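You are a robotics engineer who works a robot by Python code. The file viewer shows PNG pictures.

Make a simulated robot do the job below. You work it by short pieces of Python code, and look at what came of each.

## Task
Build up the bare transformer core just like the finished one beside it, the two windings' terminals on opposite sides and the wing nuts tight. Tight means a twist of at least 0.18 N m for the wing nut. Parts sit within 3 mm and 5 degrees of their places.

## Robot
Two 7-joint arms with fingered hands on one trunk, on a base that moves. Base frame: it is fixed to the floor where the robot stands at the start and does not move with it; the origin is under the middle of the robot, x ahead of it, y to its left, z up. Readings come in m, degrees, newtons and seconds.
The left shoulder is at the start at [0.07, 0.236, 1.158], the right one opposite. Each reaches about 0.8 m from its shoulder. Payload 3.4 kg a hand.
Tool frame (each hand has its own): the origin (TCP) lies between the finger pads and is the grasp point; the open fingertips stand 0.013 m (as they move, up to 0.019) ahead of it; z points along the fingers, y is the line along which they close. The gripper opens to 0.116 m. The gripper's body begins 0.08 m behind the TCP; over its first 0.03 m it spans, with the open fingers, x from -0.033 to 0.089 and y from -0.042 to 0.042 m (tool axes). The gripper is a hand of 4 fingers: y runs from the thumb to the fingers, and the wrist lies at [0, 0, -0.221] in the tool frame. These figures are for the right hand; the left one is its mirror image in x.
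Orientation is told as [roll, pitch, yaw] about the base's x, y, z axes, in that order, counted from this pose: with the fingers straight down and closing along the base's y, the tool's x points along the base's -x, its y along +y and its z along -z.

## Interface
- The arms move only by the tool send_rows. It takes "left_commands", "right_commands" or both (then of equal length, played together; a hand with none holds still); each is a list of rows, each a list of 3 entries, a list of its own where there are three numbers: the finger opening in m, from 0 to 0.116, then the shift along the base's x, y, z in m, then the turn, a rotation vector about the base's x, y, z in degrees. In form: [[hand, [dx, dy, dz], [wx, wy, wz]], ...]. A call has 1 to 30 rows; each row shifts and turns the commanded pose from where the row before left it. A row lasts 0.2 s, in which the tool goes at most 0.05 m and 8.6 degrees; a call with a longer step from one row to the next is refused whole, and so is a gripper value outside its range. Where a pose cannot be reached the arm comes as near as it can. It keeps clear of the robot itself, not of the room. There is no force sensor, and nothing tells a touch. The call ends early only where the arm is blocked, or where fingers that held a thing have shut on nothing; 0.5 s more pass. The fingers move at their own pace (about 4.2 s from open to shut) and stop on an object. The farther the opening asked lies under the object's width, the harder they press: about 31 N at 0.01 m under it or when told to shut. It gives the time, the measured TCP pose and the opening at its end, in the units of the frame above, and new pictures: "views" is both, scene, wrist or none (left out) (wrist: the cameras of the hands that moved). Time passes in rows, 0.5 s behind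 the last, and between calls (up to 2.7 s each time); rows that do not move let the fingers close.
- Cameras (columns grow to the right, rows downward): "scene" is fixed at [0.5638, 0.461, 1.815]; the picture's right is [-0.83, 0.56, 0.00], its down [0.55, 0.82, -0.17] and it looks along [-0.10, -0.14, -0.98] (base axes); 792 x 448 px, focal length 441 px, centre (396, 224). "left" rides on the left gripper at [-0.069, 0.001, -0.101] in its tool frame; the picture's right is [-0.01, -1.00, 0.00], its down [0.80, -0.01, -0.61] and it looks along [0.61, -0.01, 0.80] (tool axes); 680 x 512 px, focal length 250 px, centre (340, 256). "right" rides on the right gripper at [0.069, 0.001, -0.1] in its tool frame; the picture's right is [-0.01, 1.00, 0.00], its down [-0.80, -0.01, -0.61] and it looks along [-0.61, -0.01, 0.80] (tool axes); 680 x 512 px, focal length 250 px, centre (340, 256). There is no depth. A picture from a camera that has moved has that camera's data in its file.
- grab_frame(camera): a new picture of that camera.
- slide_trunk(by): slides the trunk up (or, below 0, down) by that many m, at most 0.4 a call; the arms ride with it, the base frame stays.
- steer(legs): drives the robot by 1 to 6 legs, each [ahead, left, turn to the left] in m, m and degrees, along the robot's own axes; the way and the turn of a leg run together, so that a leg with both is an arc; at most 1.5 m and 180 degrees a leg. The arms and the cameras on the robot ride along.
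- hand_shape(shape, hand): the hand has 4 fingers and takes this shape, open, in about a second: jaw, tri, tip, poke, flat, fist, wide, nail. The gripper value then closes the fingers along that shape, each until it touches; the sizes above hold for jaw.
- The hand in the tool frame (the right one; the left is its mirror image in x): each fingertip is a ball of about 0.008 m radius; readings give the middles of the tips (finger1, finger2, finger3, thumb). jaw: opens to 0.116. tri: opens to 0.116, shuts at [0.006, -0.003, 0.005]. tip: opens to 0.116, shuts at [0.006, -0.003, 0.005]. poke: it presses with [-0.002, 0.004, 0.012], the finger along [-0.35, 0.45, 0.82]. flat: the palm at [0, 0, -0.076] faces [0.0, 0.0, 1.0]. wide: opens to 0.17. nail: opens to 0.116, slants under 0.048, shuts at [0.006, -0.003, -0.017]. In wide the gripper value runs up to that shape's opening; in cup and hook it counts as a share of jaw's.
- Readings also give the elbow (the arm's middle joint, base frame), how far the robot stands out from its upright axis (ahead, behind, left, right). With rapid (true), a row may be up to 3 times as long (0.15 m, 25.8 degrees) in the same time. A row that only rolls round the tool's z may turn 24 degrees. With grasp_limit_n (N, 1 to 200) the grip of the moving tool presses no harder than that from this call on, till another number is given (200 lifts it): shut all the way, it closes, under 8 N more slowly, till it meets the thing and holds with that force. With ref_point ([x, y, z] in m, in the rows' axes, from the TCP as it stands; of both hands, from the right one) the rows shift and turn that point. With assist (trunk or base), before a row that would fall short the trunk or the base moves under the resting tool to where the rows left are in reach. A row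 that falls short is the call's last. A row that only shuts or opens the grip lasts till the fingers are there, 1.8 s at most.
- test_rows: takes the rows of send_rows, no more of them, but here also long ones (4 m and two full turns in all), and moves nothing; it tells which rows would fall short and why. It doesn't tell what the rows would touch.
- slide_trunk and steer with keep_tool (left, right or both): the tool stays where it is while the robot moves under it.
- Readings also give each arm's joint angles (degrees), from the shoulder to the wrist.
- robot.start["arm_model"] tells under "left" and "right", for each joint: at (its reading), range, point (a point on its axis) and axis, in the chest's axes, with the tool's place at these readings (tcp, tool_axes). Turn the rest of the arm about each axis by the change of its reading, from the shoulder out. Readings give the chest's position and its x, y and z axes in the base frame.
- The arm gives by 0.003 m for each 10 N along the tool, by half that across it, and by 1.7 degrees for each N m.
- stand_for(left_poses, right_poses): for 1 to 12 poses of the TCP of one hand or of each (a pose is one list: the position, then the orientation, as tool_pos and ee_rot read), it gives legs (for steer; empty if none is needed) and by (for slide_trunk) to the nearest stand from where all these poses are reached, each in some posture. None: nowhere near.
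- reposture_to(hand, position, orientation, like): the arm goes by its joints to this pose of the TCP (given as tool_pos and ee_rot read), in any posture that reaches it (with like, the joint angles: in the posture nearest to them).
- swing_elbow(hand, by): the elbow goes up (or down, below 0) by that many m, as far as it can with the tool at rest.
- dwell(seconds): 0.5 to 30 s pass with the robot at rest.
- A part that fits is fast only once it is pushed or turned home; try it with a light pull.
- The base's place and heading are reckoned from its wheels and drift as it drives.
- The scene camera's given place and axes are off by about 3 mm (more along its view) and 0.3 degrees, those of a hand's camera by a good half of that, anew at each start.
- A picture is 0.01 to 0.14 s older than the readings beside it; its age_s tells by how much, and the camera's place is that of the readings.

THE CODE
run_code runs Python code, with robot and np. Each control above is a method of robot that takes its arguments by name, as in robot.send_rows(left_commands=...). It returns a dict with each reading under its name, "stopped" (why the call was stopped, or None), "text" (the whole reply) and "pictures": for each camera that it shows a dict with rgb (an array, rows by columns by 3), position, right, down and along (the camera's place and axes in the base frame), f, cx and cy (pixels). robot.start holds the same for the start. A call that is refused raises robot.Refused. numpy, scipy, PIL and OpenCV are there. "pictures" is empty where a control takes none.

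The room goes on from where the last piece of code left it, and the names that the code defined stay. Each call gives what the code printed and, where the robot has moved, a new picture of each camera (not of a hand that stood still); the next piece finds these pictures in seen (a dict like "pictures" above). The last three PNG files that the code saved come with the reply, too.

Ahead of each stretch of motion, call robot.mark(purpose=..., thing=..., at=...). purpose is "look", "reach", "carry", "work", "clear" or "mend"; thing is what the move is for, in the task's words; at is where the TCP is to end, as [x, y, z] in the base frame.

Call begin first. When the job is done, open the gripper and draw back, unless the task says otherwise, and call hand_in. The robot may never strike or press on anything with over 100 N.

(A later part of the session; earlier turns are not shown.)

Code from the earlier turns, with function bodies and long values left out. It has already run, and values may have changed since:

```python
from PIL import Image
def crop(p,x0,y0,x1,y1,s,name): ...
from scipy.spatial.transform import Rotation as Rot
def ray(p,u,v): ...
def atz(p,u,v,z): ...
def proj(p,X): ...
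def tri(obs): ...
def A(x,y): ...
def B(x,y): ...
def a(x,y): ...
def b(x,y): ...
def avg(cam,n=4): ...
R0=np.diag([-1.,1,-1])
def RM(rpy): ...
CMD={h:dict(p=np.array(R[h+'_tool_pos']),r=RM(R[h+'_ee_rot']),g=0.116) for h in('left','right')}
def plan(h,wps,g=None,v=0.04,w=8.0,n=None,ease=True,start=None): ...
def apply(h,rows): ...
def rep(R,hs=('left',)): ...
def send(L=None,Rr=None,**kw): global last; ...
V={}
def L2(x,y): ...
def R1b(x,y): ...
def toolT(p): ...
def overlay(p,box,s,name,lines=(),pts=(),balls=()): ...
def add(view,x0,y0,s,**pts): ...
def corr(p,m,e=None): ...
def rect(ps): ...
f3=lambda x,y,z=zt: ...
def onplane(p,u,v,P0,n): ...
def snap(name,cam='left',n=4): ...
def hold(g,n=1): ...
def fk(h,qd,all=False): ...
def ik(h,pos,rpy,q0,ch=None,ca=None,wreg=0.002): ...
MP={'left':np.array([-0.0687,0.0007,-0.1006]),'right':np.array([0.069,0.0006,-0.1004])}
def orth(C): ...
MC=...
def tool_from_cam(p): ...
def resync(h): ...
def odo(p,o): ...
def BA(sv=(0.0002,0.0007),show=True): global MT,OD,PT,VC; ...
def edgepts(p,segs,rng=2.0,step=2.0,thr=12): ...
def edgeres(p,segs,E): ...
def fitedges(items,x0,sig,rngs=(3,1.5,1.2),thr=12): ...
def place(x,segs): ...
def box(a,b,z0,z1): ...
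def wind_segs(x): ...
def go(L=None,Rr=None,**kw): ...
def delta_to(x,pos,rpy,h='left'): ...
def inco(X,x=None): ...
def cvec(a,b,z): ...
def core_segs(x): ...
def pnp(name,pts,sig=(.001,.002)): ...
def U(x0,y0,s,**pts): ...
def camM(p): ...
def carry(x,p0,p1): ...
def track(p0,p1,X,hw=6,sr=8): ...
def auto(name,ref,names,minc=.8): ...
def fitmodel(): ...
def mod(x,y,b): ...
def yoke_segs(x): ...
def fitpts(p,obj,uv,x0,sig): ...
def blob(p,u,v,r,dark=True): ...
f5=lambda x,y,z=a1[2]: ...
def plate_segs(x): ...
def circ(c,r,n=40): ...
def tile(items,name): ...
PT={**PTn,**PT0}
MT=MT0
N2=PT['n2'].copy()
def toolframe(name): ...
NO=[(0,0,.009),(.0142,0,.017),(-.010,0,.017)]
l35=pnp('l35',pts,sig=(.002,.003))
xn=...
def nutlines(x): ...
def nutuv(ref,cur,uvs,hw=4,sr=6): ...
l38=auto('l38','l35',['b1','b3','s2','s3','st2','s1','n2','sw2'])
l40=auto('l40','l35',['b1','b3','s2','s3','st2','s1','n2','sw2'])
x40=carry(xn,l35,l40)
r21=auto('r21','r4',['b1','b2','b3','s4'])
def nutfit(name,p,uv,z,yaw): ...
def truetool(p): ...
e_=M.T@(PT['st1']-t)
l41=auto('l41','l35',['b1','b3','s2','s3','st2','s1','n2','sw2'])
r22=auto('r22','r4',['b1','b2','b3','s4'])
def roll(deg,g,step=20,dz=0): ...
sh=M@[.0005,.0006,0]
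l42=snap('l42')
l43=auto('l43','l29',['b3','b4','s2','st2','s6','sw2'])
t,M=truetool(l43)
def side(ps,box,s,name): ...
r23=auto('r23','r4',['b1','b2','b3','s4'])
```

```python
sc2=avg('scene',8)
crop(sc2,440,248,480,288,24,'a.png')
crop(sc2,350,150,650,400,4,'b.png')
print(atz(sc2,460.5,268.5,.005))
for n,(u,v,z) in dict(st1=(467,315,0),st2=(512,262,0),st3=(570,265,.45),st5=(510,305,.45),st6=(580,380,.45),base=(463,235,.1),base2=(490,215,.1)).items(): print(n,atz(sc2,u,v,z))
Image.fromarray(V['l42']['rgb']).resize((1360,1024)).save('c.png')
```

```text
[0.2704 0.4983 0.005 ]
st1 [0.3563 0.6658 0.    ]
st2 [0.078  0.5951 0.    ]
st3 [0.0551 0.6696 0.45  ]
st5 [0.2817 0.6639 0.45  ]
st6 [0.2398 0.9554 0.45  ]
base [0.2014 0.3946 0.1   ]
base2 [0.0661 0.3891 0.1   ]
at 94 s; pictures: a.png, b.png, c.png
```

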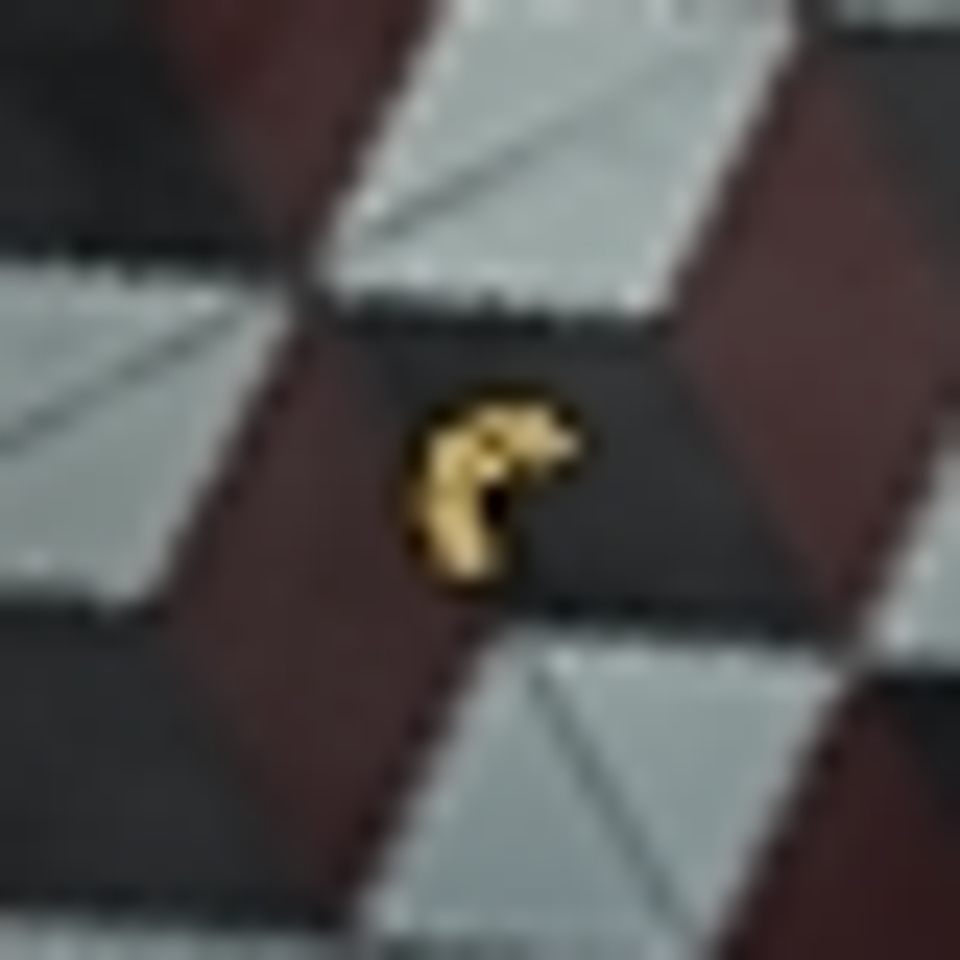

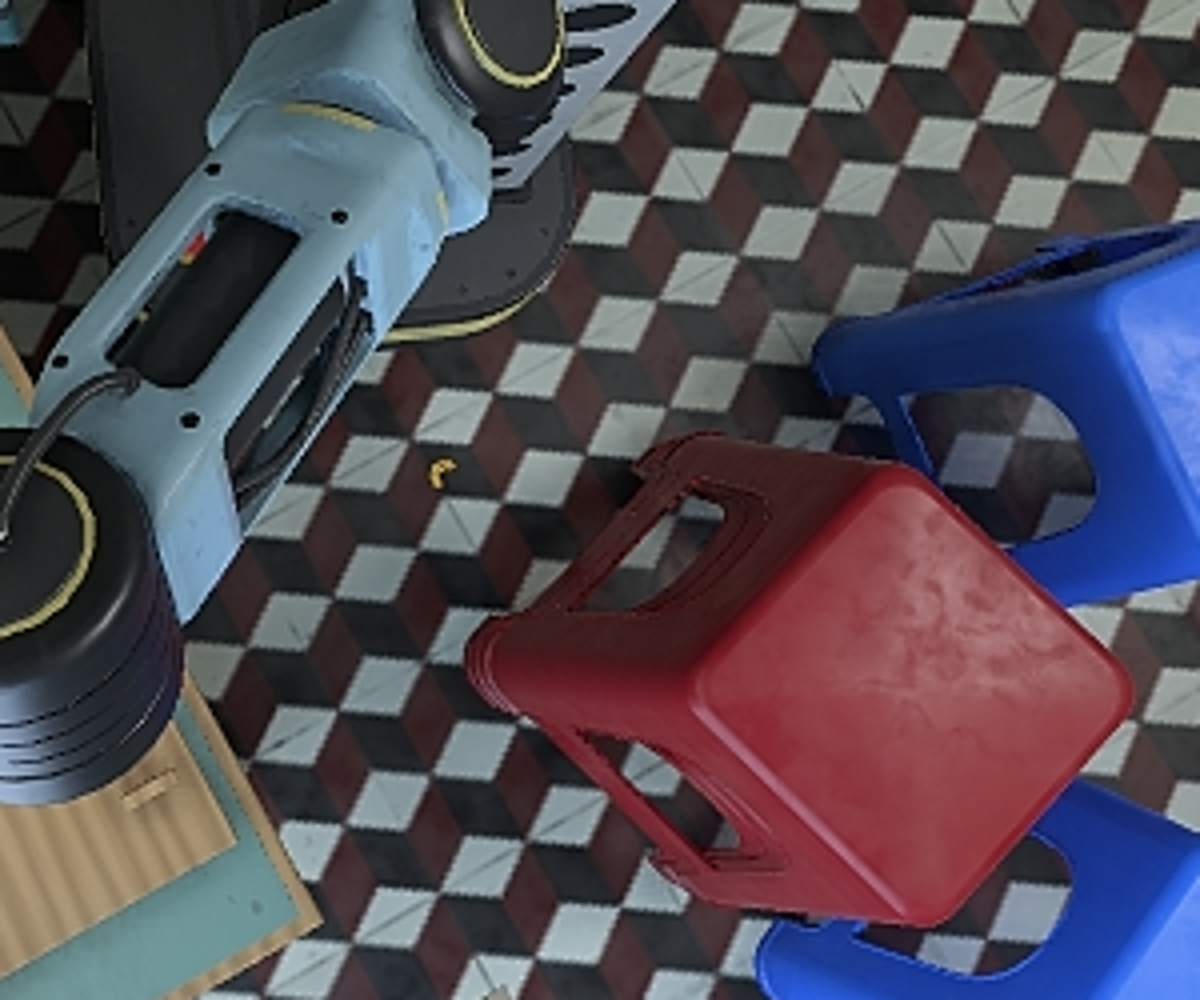

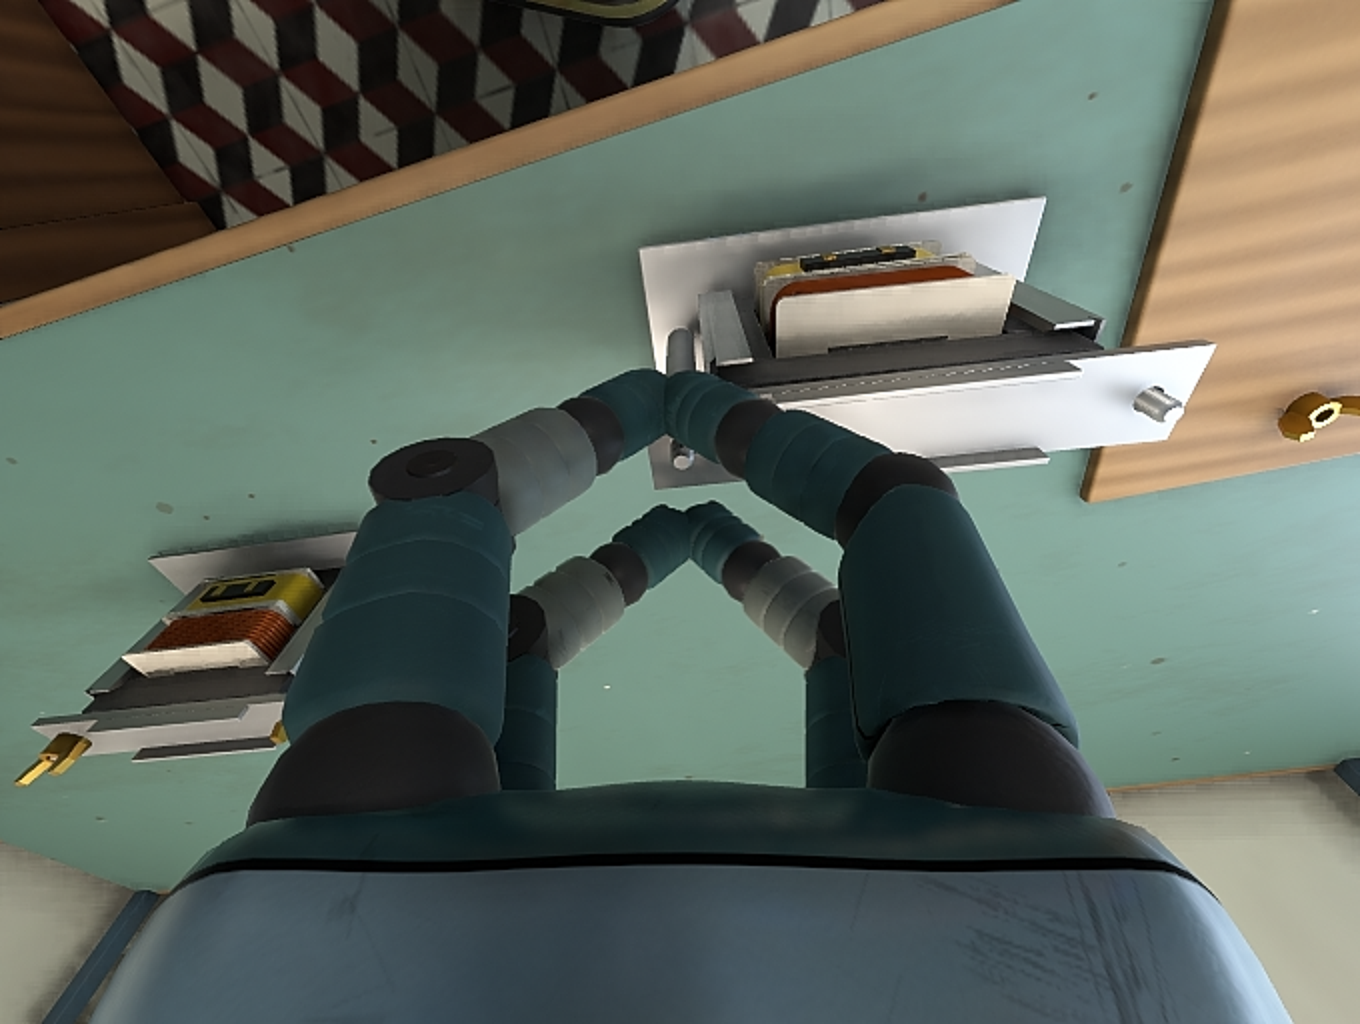

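```python
r_=RM([0,0,96.8]);g2=N2-r_.as_matrix()@R0@[.0077,0,0]
robot.mark(purpose='reach',thing='second wing nut',at=[g2[0],g2[1],0.804])
p0=CMD['left']['p'].copy()
go(plan('left',[(p0+[0,0,.022],None),([.73,.39,.89],r_),([g2[0],g2[1]-.003,.855],r_),([g2[0],g2[1],.826],r_)],g=[0.0,.016,.016,.016],v=[.015,.04,.03,.012]))
l44=snap('l44');crop(l44,280,170,400,310,7,'a.png')
```

```text
t 97.5 stopped None
left [0.7448, 0.4311, 0.8262] [-0.2, -0.1, 96.6] open 0.0157 | cmd [0.7454 0.4314 0.826 ] [ 0.   0.  96.8] 
  q [-32.3, 74.0, 23.4, 103.5, -105.9, 83.6, 41.6] elbow [0.4772, 0.5785, 1.0892] 
  tips [[-0.0187, 0.0158, 0.0055], [0.0187, 0.0164, 0.0047], [0.0193, -0.0168, 0.0049], [-0.0185, -0.016, 0.0043]]
["left joints allow a turn about the tool's z of: [210.0, -150.0]"]
l44 cam in cmd frame [-0.0682 -0.0016 -0.1012] [-0.0072 -1.     -0.0038] [ 0.6046 -0.0075  0.7965]
at 97 s; pictures: scene, left, a.png
```

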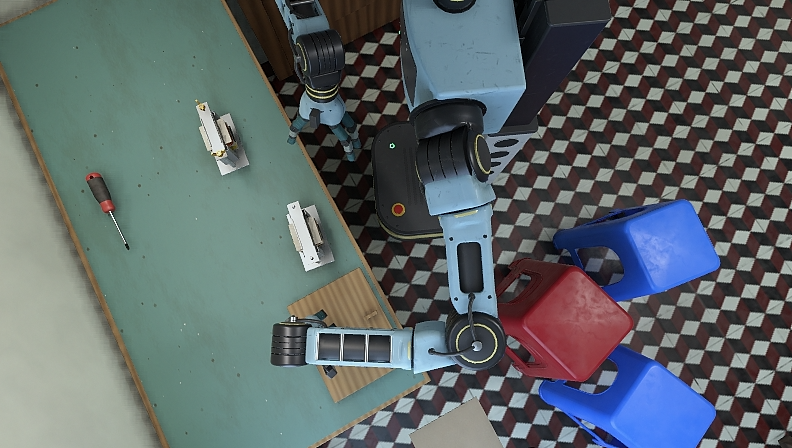

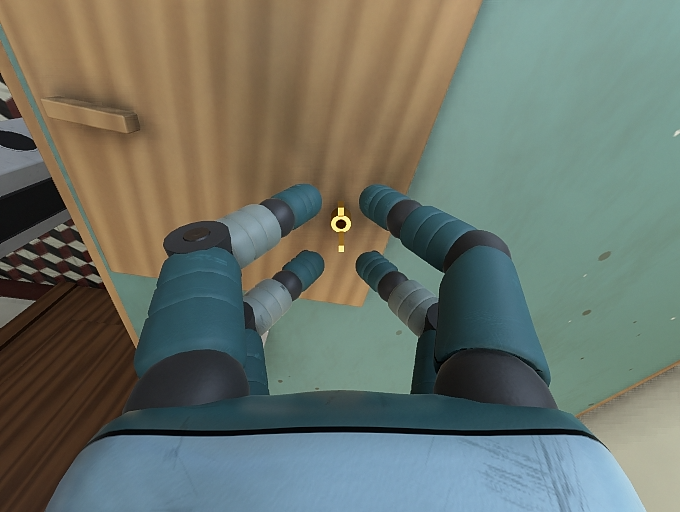

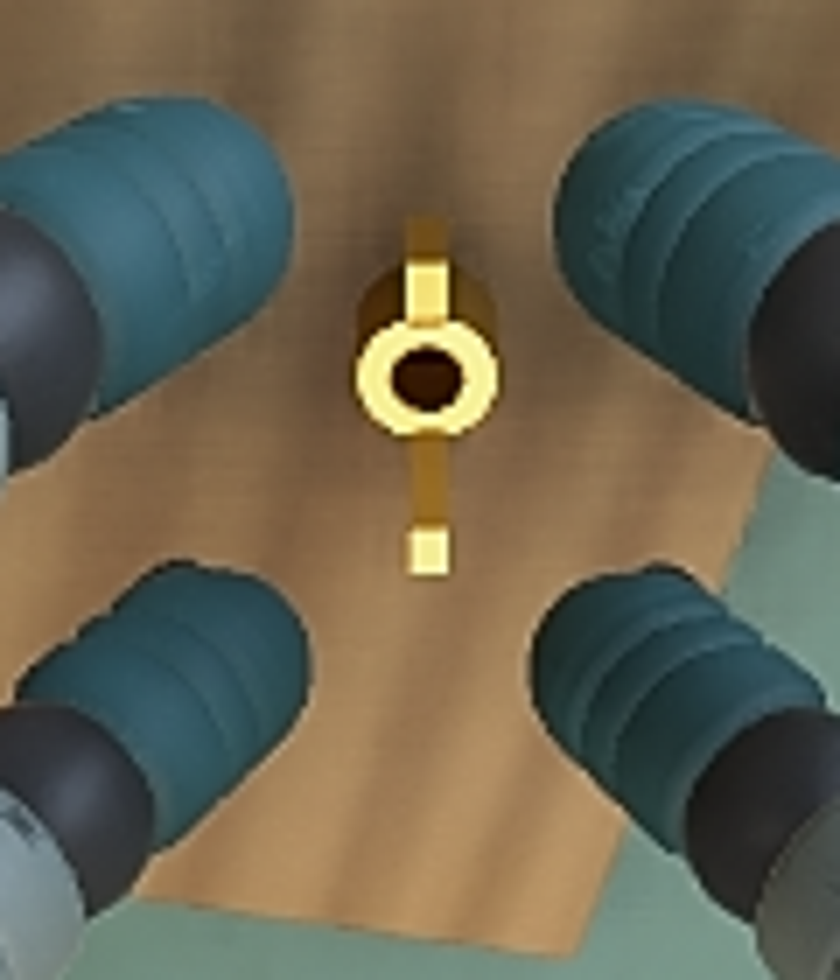

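```python
t,M=toolframe('l44');x_=fitpts(l44,NO,[(280+427/7,170+378/7),(280+427/7,170+261/7),(280+429/7,170+527/7)],[*N2[:2],.7882,0,0,96.8],[.005,.005,.0005,.3,.3,5]);e_=M.T@(x_[:3]-t);print(x_,e_)
d=M@(e_-[.007,0,.0157]);print(d);assert np.abs(d[:2]).max()<.003 and abs(d[2]+.0225)<.002
go(plan('left',[(CMD['left']['p']+d,[0,0,97.6])],v=.007))
l45=snap('l45');t,M=toolframe('l45')
ub=blob(l45,*proj(l45,x_[:3]+[0,0,.009]),9);e_=M.T@(atz(l45,*ub,.7972)-t);print(ub,e_)
assert np.abs(e_-[.007,0,.0067]).max()<.0016
go(hold(0.0,2),grasp_limit_n=7)
l46=snap('l46');side([l45,l46],(295,180,385,300),7,'a.png')
```

```text
res [ 0.1 -0.4 -0.   0.4 -0.  -0.1]
[ 0.749   0.4246  0.7884  0.0159  0.174  97.6951] [ 0.0072 -0.0001  0.0379]
[ 0.0002 -0.0001 -0.0222]
t 98.9 stopped None
left [0.7468, 0.4305, 0.804] [0.1, -0.1, 97.6] open 0.0157 | cmd [0.7457 0.4313 0.8038] [ 0.   0.  97.6] 
  q [-30.1, 75.6, 16.7, 101.4, -105.4, 78.9, 42.8] elbow [0.4838, 0.5745, 1.094] 
  tips [[-0.0187, 0.0158, 0.0055], [0.0187, 0.0164, 0.0047], [0.0193, -0.0168, 0.0049], [-0.0185, -0.016, 0.0043]]
["left joints allow a turn about the tool's z of: [210.0, -160.0]"]
l45 cam in cmd frame [-0.0678 -0.0021 -0.1014] [-0.01   -0.9999  0.0005] [ 0.6047 -0.0058  0.7965]
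[339.8294 244.587 ] [0.0072 0.0005 0.0071]
t 100.2 stopped None
left [0.7468, 0.4305, 0.8038] [0.1, -0.1, 97.6] open 0.0 | cmd [0.7457 0.4313 0.8038] [ 0.   0.  97.6] 
  q [-30.1, 75.6, 16.8, 101.4, -105.4, 78.9, 42.9] elbow [0.4838, 0.5745, 1.094] 
  tips [[-0.0183, 0.0065, 0.0044], [0.0192, 0.0066, 0.0049], [0.0186, -0.0078, 0.0037], [-0.0188, -0.0059, 0.0043]]
["left joints allow a turn about the tool's z of: [210.0, -160.0]"]
l46 cam in cmd frame [-0.0679 -0.0021 -0.1012] [-0.0102 -0.9999  0.0002] [ 0.6049 -0.006   0.7963]
at 100 s; pictures: scene, left, a.png
```

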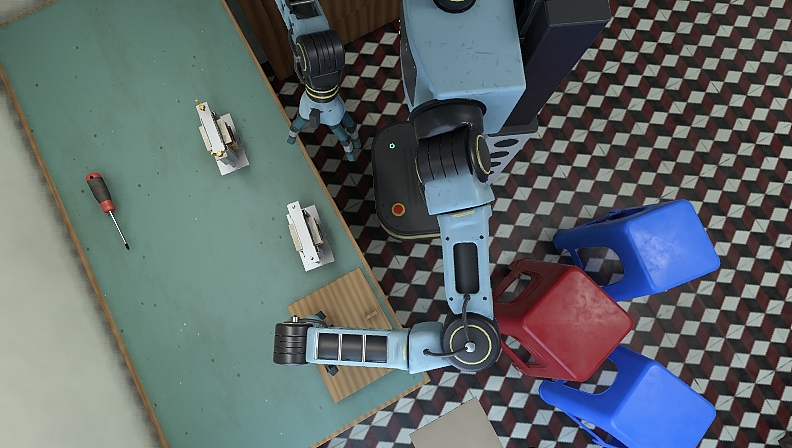

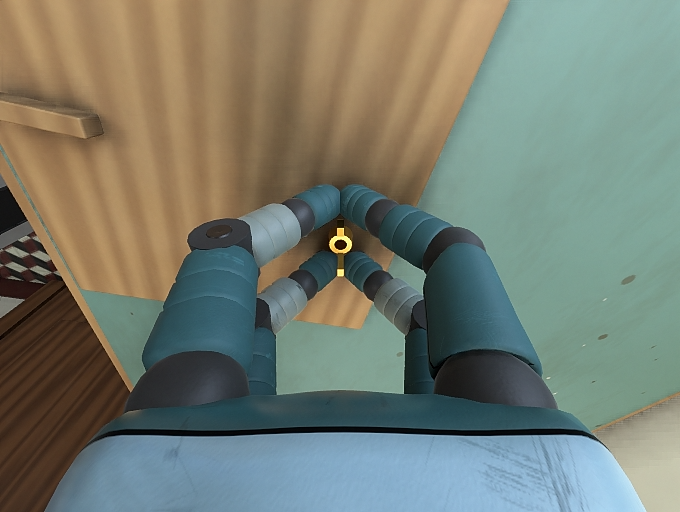

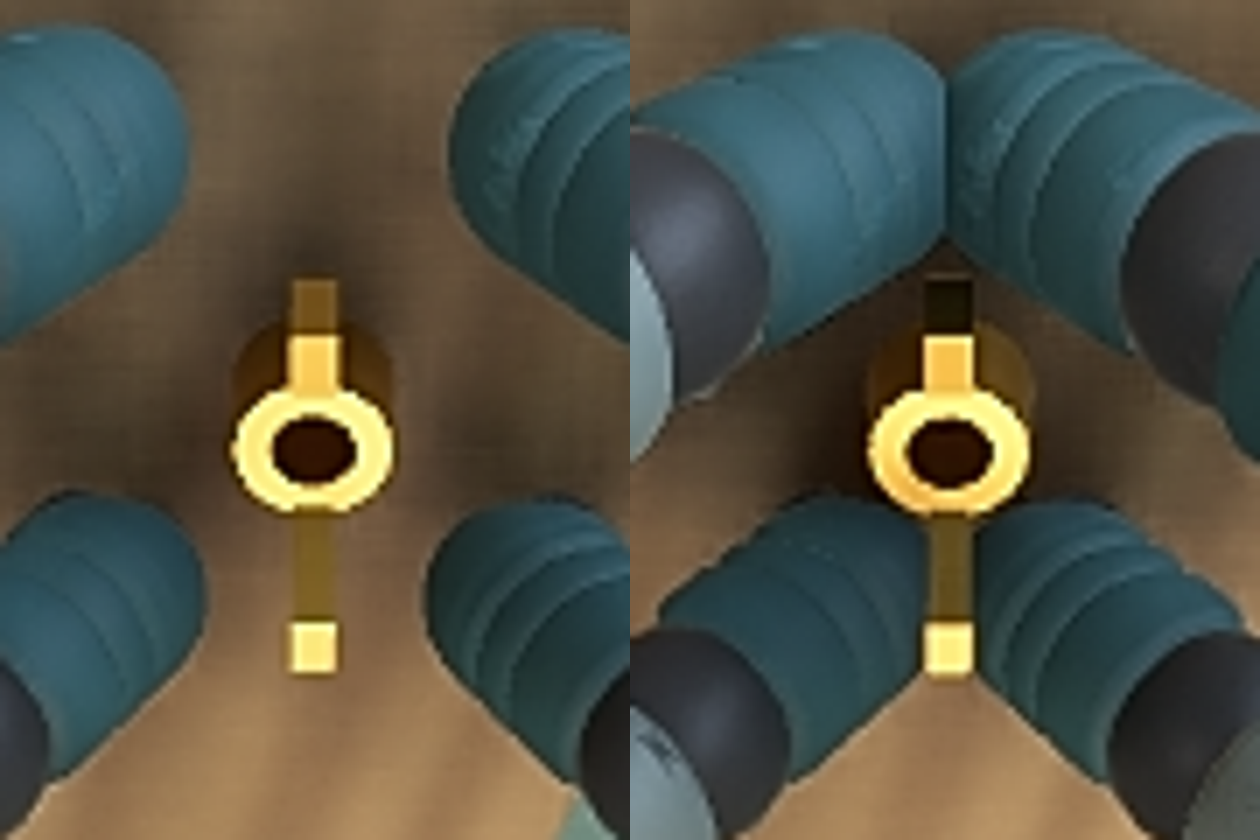

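```python
robot.mark(purpose='carry',thing='second wing nut',at=[0.6256,0.180,0.889])
go(plan('left',[(CMD['left']['p']+[0,0,.012],None)],v=.006))
l47=snap('l47');sh=nutuv(l46,l47,[(340.5,244.7),(340.5,228),(340.5,269)],hw=6);print(sh)
assert max(max(abs(a),abs(b)) for a,b,c in sh)<1.5
pe=np.array([0.6256,0.1800,0.8955]);r_=RM([0,0,160]);p0=CMD['left']['p'].copy()
go(plan('left',[(p0+[-.005,-.015,.06],[0,0,103]),([.70,.33,.918],[0,0,125]),(pe+[.006,.014,.02],r_),(pe+[0,0,.011],r_),(pe+[0,0,.0025],r_)],v=[.02,.025,.03,.012,.005]))
snap('l48');l48=auto('l48','l35',['b1','b3','s2','s3','st2','s1','sw2'])
print(nutuv(l46,l48,[(340.5,244.7),(340.5,228),(340.5,269)],hw=6))
t,M=toolframe('l46');xn46=fitpts(l46,NO,[(295+318/7,180+453/7),(295+319/7,180+336/7),(295+319/7,180+622/7)],[*x_[:3],0,0,97.6],[.005,.005,.0003,.3,.3,5]);print(xn46,M.T@(xn46[:3]-t))
x48=carry(xn46,l46,l48);print(x48,x48[:3]-PT['st1'])
overlay(l48,(310,205,370,285),14,'b.png',lines=[circ(PT['st1'],.002),circ(PT['st1']-[0,0,.0095],.003),place(x48,circ((0,0,0),.0033))])
snap('r24','right',6);r24=auto('r24','r4',['b1','b2','b3','s4']);overlay(r24,(285,262,335,312),18,'c.png',lines=nutlines(x48)[:2]+[circ(PT['st1']-[0,0,.0095],.003)])
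```

```text
t 101.4 stopped None
left [0.7461, 0.4295, 0.817] [0.1, -0.1, 97.6] open 0.0 | cmd [0.7457 0.4313 0.8158] [ 0.   0.  97.6] 
  q [-31.5, 74.6, 20.6, 102.5, -105.7, 81.6, 42.6] elbow [0.478, 0.5774, 1.0914] 
  tips [[-0.0183, 0.0065, 0.0044], [0.0186, 0.0083, 0.0043], [0.0186, -0.0078, 0.0037], [-0.0188, -0.0059, 0.0043]]
["left joints allow a turn about the tool's z of: [210.0, -150.0]"]
l47 cam in cmd frame [-0.0678 -0.0009 -0.1014] [-0.0105 -1.      0.0012] [ 0.6052 -0.0053  0.796 ]
[(np.float64(-0.2), np.float64(0.2), 0.96), (np.float64(0.0), np.float64(0.0), 0.99), (np.float64(0.0), np.float64(0.2), 0.99)]
t 105.1 stopped None
left [0.6256, 0.179, 0.9001] [-0.2, 0.1, 159.9] open 0.0008 | cmd [0.6256 0.18   0.898 ] [  0.   0. 160.] 
  q [-46.0, 129.7, 34.3, 128.2, -79.0, 59.8, 159.6] elbow [0.5948, 0.4461, 1.2685] 
  tips [[-0.0183, 0.0065, 0.0044], [0.0186, 0.0083, 0.0043], [0.0186, -0.0078, 0.0037], [-0.0192, -0.0076, 0.0041]]
["left joints allow a turn about the tool's z of: [330.0, -20.0]"]
l48 cam in cmd frame [-0.0674  0.0019 -0.1011] [-0.0059 -1.     -0.0003] [ 0.606  -0.0038  0.7954]
l48 corr [ 0.0011 -0.     -0.0018  0.0019  0.0019  0.0031] res [-0.1 -0.3  0.1  0.1 -0.1  0.1  0.2  0.1 -0.1  0.   0.  -0.   0.1 -0. ]
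[(np.float64(-0.3), np.float64(0.8), 0.73), (np.float64(-3.2), np.float64(6.0), 0.48), (np.float64(0.0), np.float64(0.3), 0.96)]
 res [ 0.1 -0.5 -0.   0.4 -0.1 -0. ]
[ 0.7493  0.4246  0.7885  0.023   0.2278 98.2167] [0.0067 0.0002 0.0157]
[  0.6316   0.1776   0.8839  -0.202    0.2009 160.2895] [-0.0003 -0.0001  0.0054]
r24 cam in cmd frame [ 0.0685  0.     -0.0999] [-0.0105  1.     -0.0014] [-0.6103 -0.0053  0.7922]
r24 corr [ 0.0004 -0.0001 -0.0005  0.0003  0.001  -0.0002] res [-0.   0.1 -0.1 -0.1  0.3 -0.1 -0.1  0. ]
at 105 s; pictures: scene, left, b.png, c.png
```

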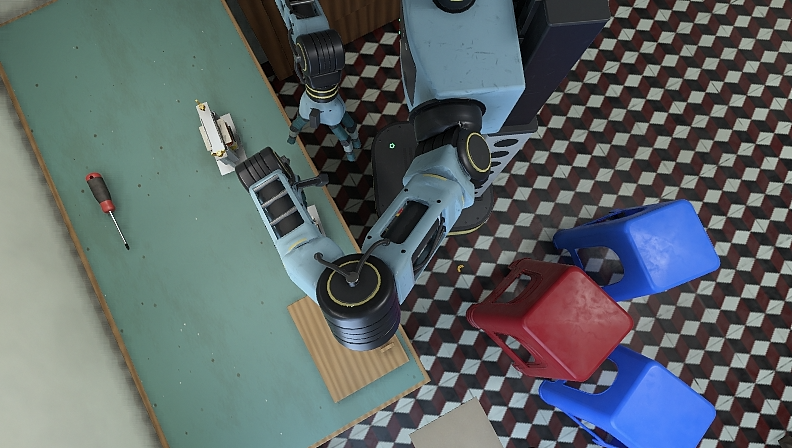

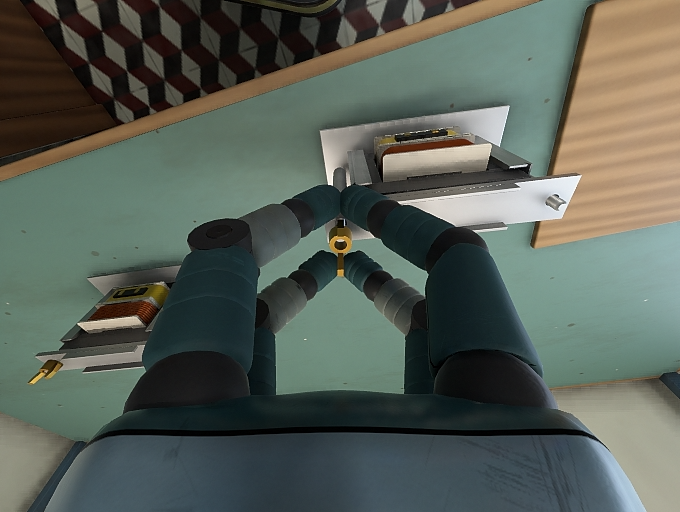

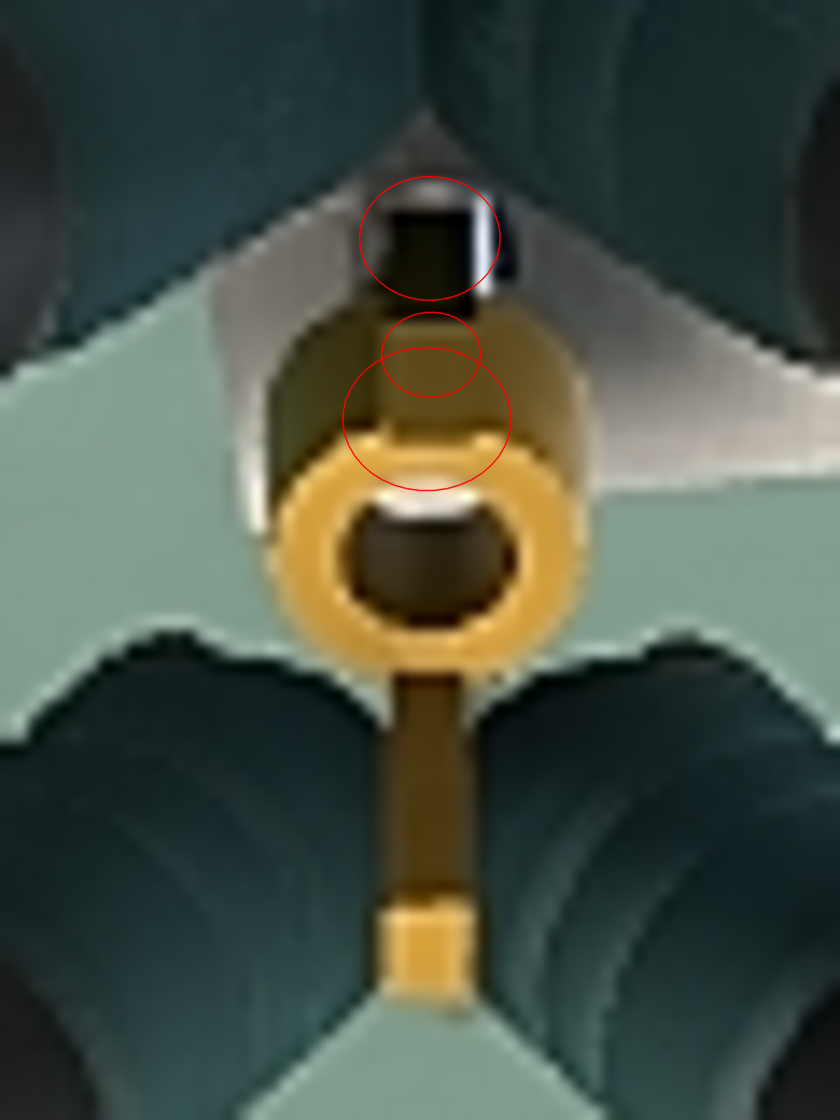

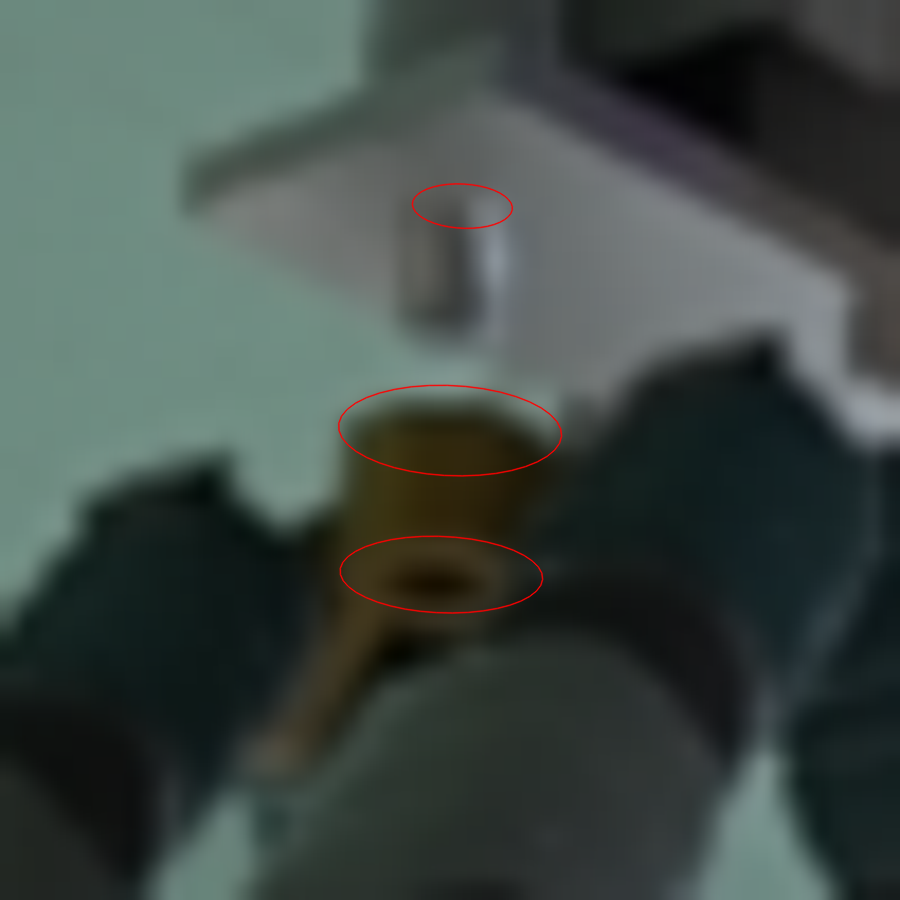

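```python
F1=['b1','b3','s2','s3','st2','s1','sw2']
go(plan('left',[(CMD['left']['p']+[.0001,-.0003,-.0055],None)],v=.002))
snap('l49');l49=auto('l49','l35',F1);x49=carry(xn46,l46,l49);e_=x49[:3]-PT['st1'];sh=nutuv(l48,l49,[(340.5,244.7),(340.5,269)],hw=7);print(e_,sh)
if np.abs(e_[:2]-[0,-.0004]).max()<.001 and max(max(abs(a),abs(b)) for a,b,c in sh)<1:
    go(plan('left',[(CMD['left']['p']+[-e_[0],-.0004-e_[1],-.001],None),(CMD['left']['p']+[-e_[0],-.0004-e_[1],-.0062-e_[2]],None)],v=.0012))
    snap('l50');l50=auto('l50','l35',F1);x50=carry(xn46,l46,l50);print(x50[:3]-PT['st1'],nutuv(l48,l50,[(340.5,244.7),(340.5,269)],hw=7))
    side([l49,l50],(310,205,370,285),11,'b.png')
snap('r25','right',6);r25=auto('r25','r4',['b1','b2','b3','s4']);crop(r25,285,262,335,312,18,'c.png')
```

```text
t 106.2 stopped None
left [0.6257, 0.1783, 0.8943] [-0.2, 0.0, 159.9] open 0.0008 | cmd [0.6257 0.1797 0.8925] [  0.   0. 160.] 
  q [-47.4, 129.8, 34.9, 127.9, -79.8, 59.6, 160.1] elbow [0.597, 0.4407, 1.266] 
  tips [[-0.0183, 0.0065, 0.0044], [0.0186, 0.0083, 0.0043], [0.0186, -0.0078, 0.0037], [-0.0192, -0.0076, 0.0041]]
["left joints allow a turn about the tool's z of: [330.0, -20.0]"]
l49 cam in cmd frame [-0.0674  0.002  -0.1036] [-0.0075 -1.     -0.0014] [ 0.6048 -0.0056  0.7964]
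l49 corr [ 0.0003 -0.0015  0.0001  0.0009 -0.0008  0.0031] res [ 0.1 -0.3  0.1 -0.1  0.1 -0.1  0.1  0.1 -0.2  0.  -0.   0.  -0.1  0.2]
[-0.0007 -0.0013 -0.    ] [(np.float64(0.0), np.float64(-0.2), 0.86), (np.float64(0.0), np.float64(0.0), 1.0)]
t 108.0 stopped None
left [0.6269, 0.1806, 0.8872] [-0.2, 0.1, 159.9] open 0.0008 | cmd [0.6264 0.1806 0.8863] [  0.   0. 160.] 
  q [-48.0, 129.7, 34.3, 127.9, -81.0, 58.8, 160.4] elbow [0.5963, 0.4395, 1.2633] 
  tips [[-0.0183, 0.0065, 0.0044], [0.0186, 0.0083, 0.0043], [0.0186, -0.0078, 0.0037], [-0.0192, -0.0076, 0.0041]]
["left joints allow a turn about the tool's z of: [330.0, -10.0]"]
l50 cam in cmd frame [-0.0669  0.0014 -0.1022] [-0.0086 -1.     -0.0009] [ 0.6072 -0.0059  0.7945]
l50 corr [ 0.0004 -0.0017 -0.0013  0.0019 -0.0013  0.0039] res [ 0.  -0.4  0.1  0.1 -0.1  0.   0.1  0.1 -0.  -0.   0.   0.  -0.1 -0. ]
[-0.0001  0.0003 -0.0066] [(np.float64(-1.3), np.float64(1.3), 0.84), (np.float64(-0.7), np.float64(1.2), 0.96)]
r25 cam in cmd frame [ 0.0686 -0.0003 -0.0998] [-0.0107  1.     -0.0016] [-0.6103 -0.0052  0.7922]
r25 corr [ 0.0006 -0.0001 -0.0005  0.0002  0.0009 -0.0001] res [ 0.   0.  -0.1 -0.1  0.2 -0.  -0.1  0.1]
at 108 s; pictures: scene, left, b.png, c.png
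```

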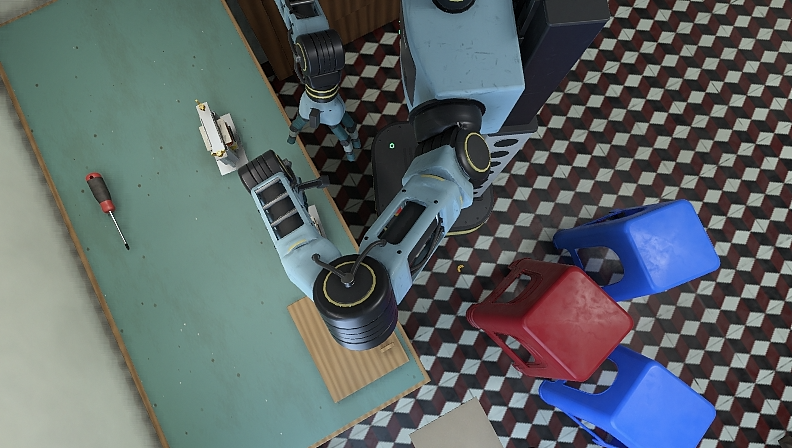

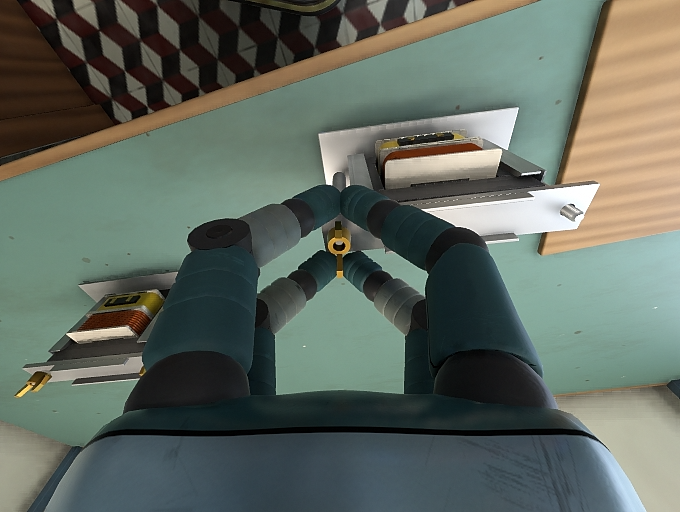

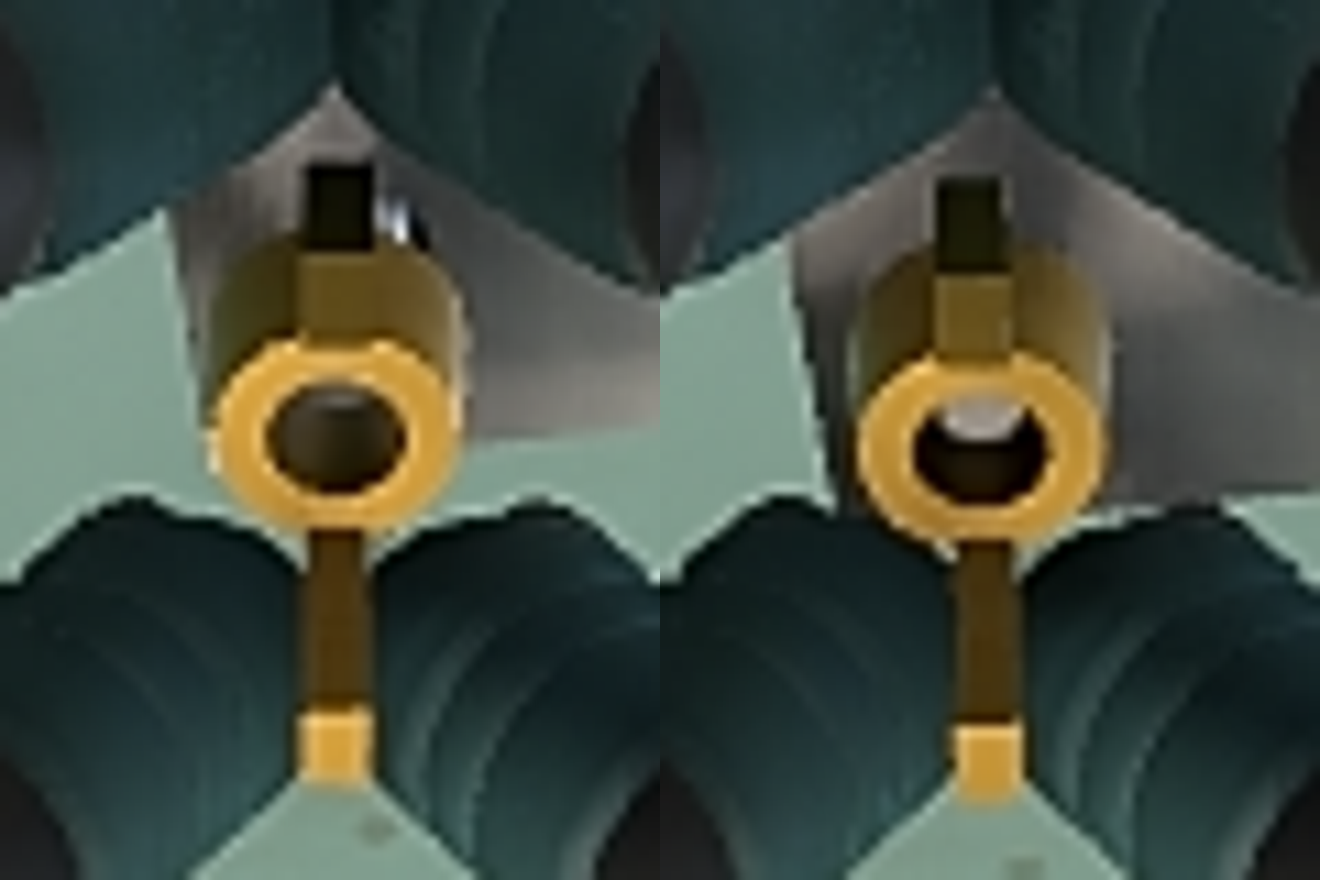

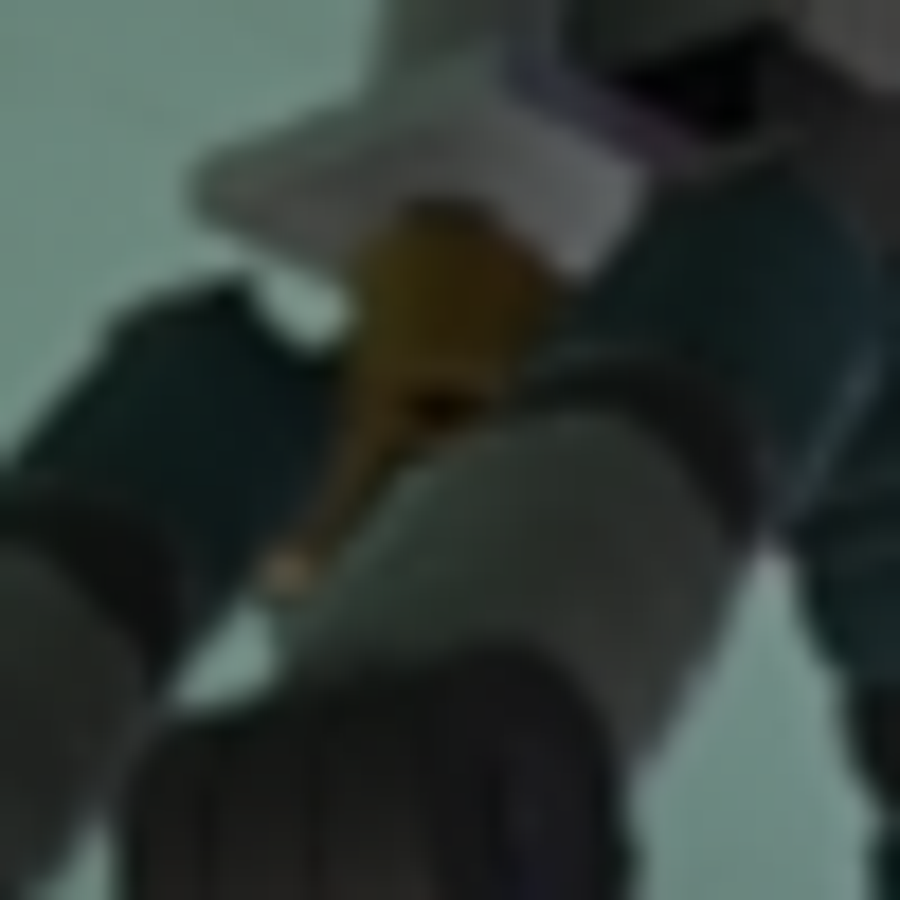

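```python
SC=np.array([0.6324,0.1775]);W=0.024
def spin_rows(th0,th1,z0,z1=None,step=20,r=.015,sc=None):
    sc=SC if sc is None else sc;z1=z0 if z1 is None else z1
    M=CMD['left']['r'].as_matrix()@R0;off=M@[.019,-(W/2+.008),0];n=max(1,int(np.ceil(abs(th1-th0)/step)));p=CMD['left']['p'].copy();rows=[]
    for k in range(1,n+1):
        a_=np.radians(th0+(th1-th0)*k/n);q=np.r_[sc+r*np.array([np.cos(a_),np.sin(a_)])-off[:2],z0+(z1-z0)*k/n]
        rows.append([W,(q-p).tolist(),[0,0,0]]);p=q
    return rows
robot.mark(purpose='work',thing='second wing nut',at=[0.607,0.162,0.887])
z0=CMD['left']['p'][2]+.0005
go(hold(0.012,1)+spin_rows(30,30,z0)+hold(W,1))
snap('l51');l51=auto('l51','l35',F1)
go(spin_rows(30,-160,z0));TH=-160
snap('l52');l52=auto('l52','l35',F1)
def around(ps,X,r,s,name):
    ims=[]
    for p in ps:
        u,v=proj(p,X).astype(int);print((u-r,v-r),end=' ');ims.append(np.array(Image.fromarray(p['rgb']).crop((u-r,v-r,u+r,v+r)).resize((2*r*s,2*r*s),Image.BICUBIC)))
    Image.fromarray(np.hstack(ims)).save(name)
around([l51,l52],PT['st1']+[0,0,.003],40,8,'b.png')
snap('r26','right',6);r26=auto('r26','r4',['b1','b2','b3','s4']);around([r25,r26],PT['st1'],25,13,'c.png')
```

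```text
t 109.4 stopped None
left [0.6199, 0.1736, 0.8878] [-0.3, 0.0, 159.9] open 0.0242 | cmd [0.6207 0.1727 0.8868] [  0.   0. 160.] 
  q [-48.7, 131.6, 35.3, 128.1, -80.6, 58.2, 162.2] elbow [0.5978, 0.4347, 1.2674] 
  tips [[-0.0185, 0.0203, 0.0041], [0.0182, 0.0199, 0.0043], [0.0194, -0.0197, 0.0047], [-0.0186, -0.0205, 0.0044]]
["left joints allow a turn about the tool's z of: [330.0, -10.0]"]
l51 cam in cmd frame [-0.0676  0.0017 -0.1005] [-0.0066 -0.9999 -0.0036] [ 0.6064 -0.0068  0.7951]
l51 corr [ 0.001  -0.0014 -0.002   0.0016 -0.0001  0.0022] res [-0.  -0.3  0.   0.1 -0.1 -0.1 -0.   0.2  0.1  0.   0.   0.  -0.  -0. ]
t 111.9 stopped None
left [0.5947, 0.1576, 0.8896] [-0.2, -0.1, 159.6] open 0.0237 | cmd [0.5936 0.1601 0.8868] [  0.   0. 160.] 
  q [-49.0, 135.9, 37.0, 131.1, -80.5, 56.3, 168.6] elbow [0.599, 0.4155, 1.2782] 
  tips [[-0.0185, 0.0203, 0.0041], [0.0182, 0.0199, 0.0043], [0.0193, -0.0165, 0.0036], [-0.0186, -0.0205, 0.0044]]
["left joints allow a turn about the tool's z of: [340.0, 0.0]"]
l52 cam in cmd frame [-0.0681  0.0026 -0.1036] [-0.0038 -1.     -0.0041] [ 0.6071 -0.0056  0.7946]
skip st2 0.75
l52 corr [ 0.     -0.0014 -0.0001  0.0005 -0.0013  0.0019] res [-0.1 -0.2 -0.1  0.2  0.2 -0.6  0.1  0.3 -0.1  0.2  0.1  0.1]
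(np.int64(316), np.int64(211)) (np.int64(355), np.int64(237)) r26 cam in cmd frame [ 0.0696 -0.0014 -0.1001] [-0.0102  0.9999 -0.0002] [-0.6103 -0.0061  0.7921]
r26 corr [ 0.0016  0.0003 -0.0004 -0.0003  0.0019  0.0005] res [ 0.2  0.  -0.1 -0.   0.2  0.  -0.1  0. ]
(np.int64(285), np.int64(256)) (np.int64(285), np.int64(256))
at 113 s; pictures: scene, left, b.png, c.png
```

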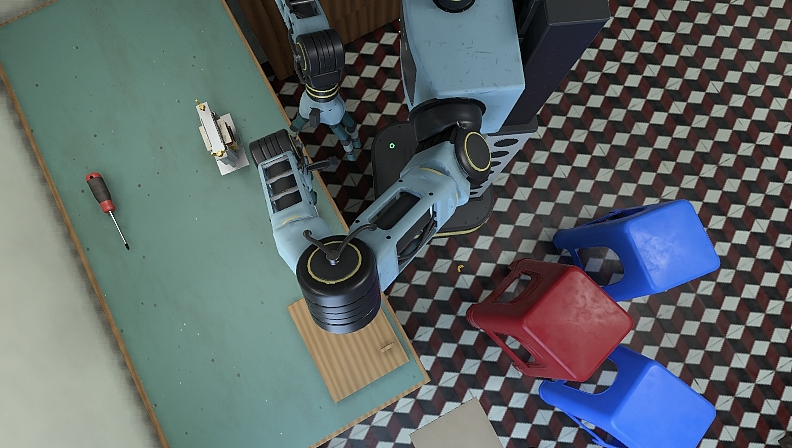

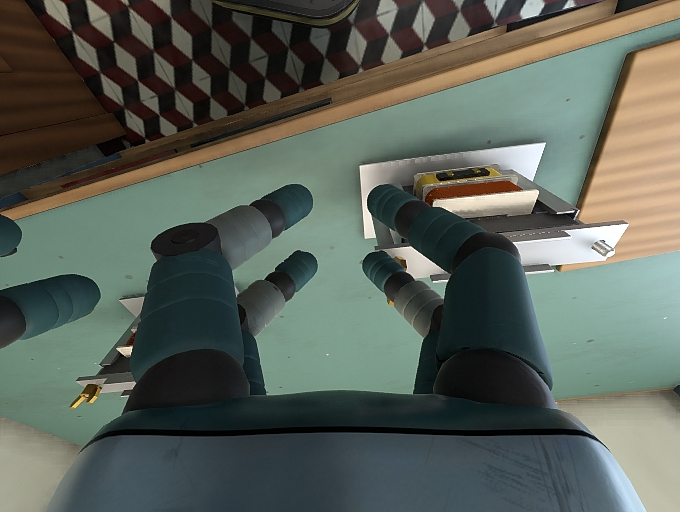

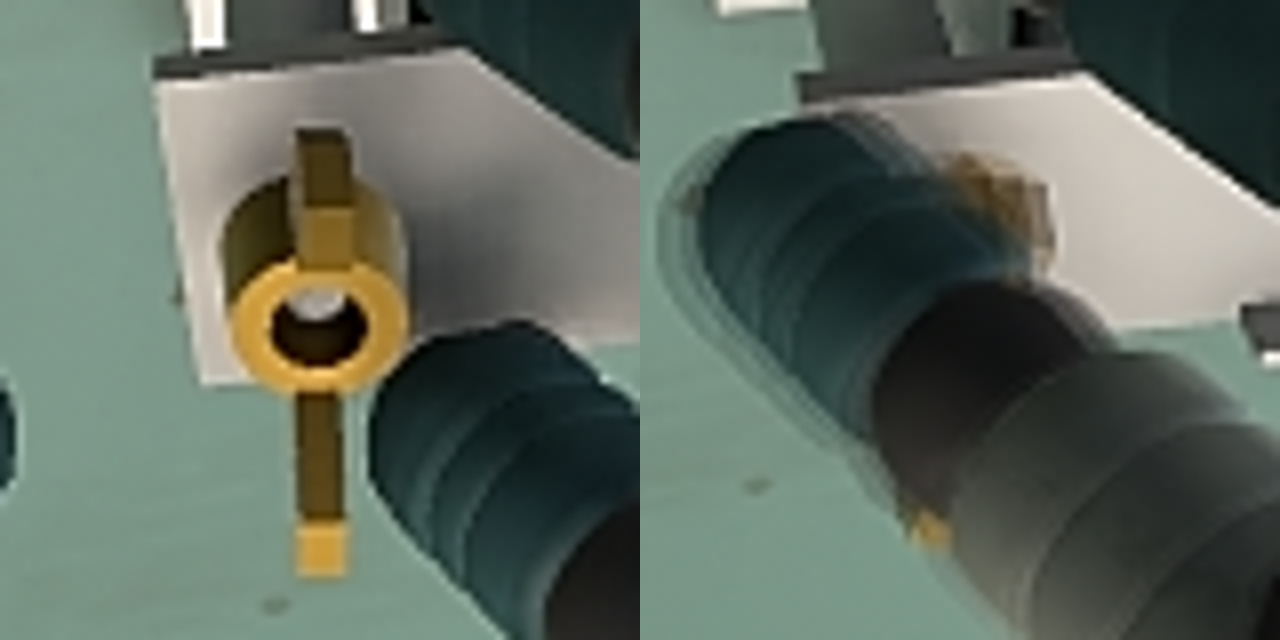

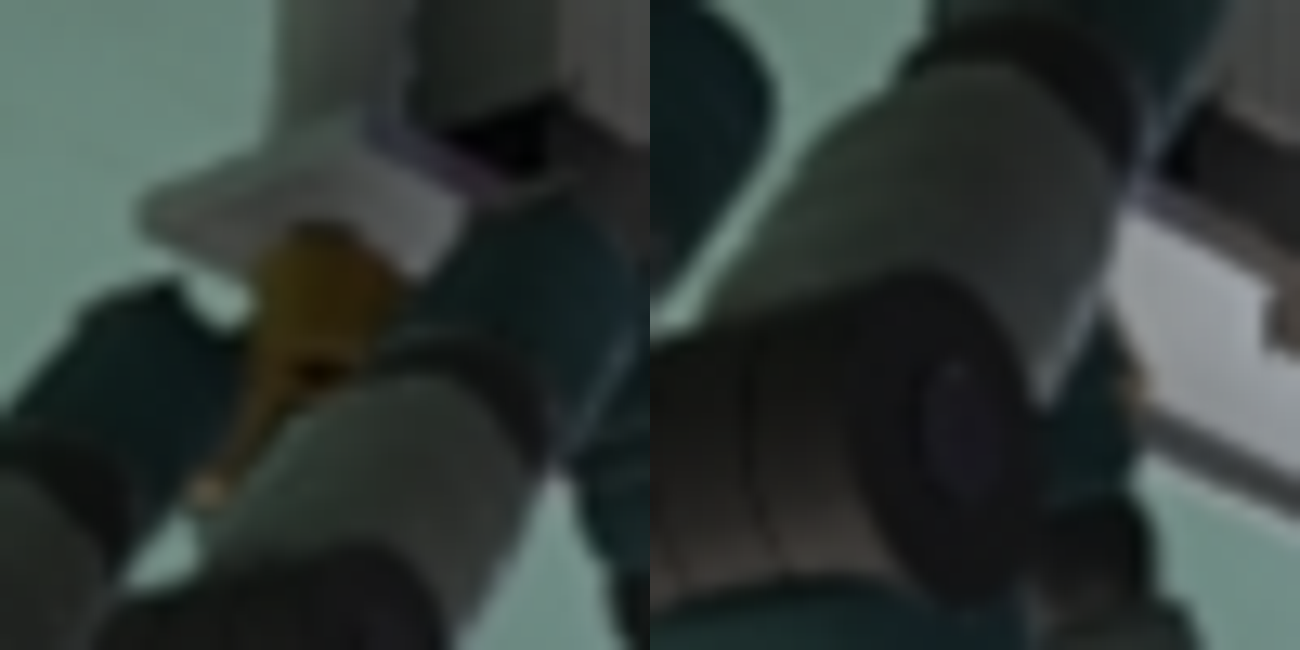

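```python
snap('l53');l53=auto('l53','l35',F1)
around([l52,l53],PT['st1']+[0,0,.003],40,8,'b.png')
side([l51,l53],(345,235,445,335),6,'a.png')
t,M=truetool(l53);print('pusher',t+M@[.019,-.02,.0045]-PT['st1']);t,M=truetool(l51);print('pusher',t+M@[.019,-.02,.0045]-PT['st1'])
overlay(l53,(355,237,435,317),10,'c.png',lines=nutlines(np.r_[PT['st1']-[0,0,.006],0,0,150]))
```

```text
l53 cam in cmd frame [-0.0681  0.0026 -0.1036] [-0.0038 -1.     -0.0041] [ 0.6071 -0.0056  0.7946]
skip st2 0.74
l53 corr [-0.0001 -0.0015 -0.0002  0.0006 -0.0011  0.0019] res [ 0.  -0.3  0.1  0.1 -0.2 -0.5 -0.   0.3  0.   0.2  0.1  0.1]
(np.int64(355), np.int64(237)) (np.int64(355), np.int64(237)) pusher [-0.015  -0.0072  0.006 ]
pusher [0.0121 0.0079 0.0042]
at 113 s; pictures: b.png, a.png, c.png
```

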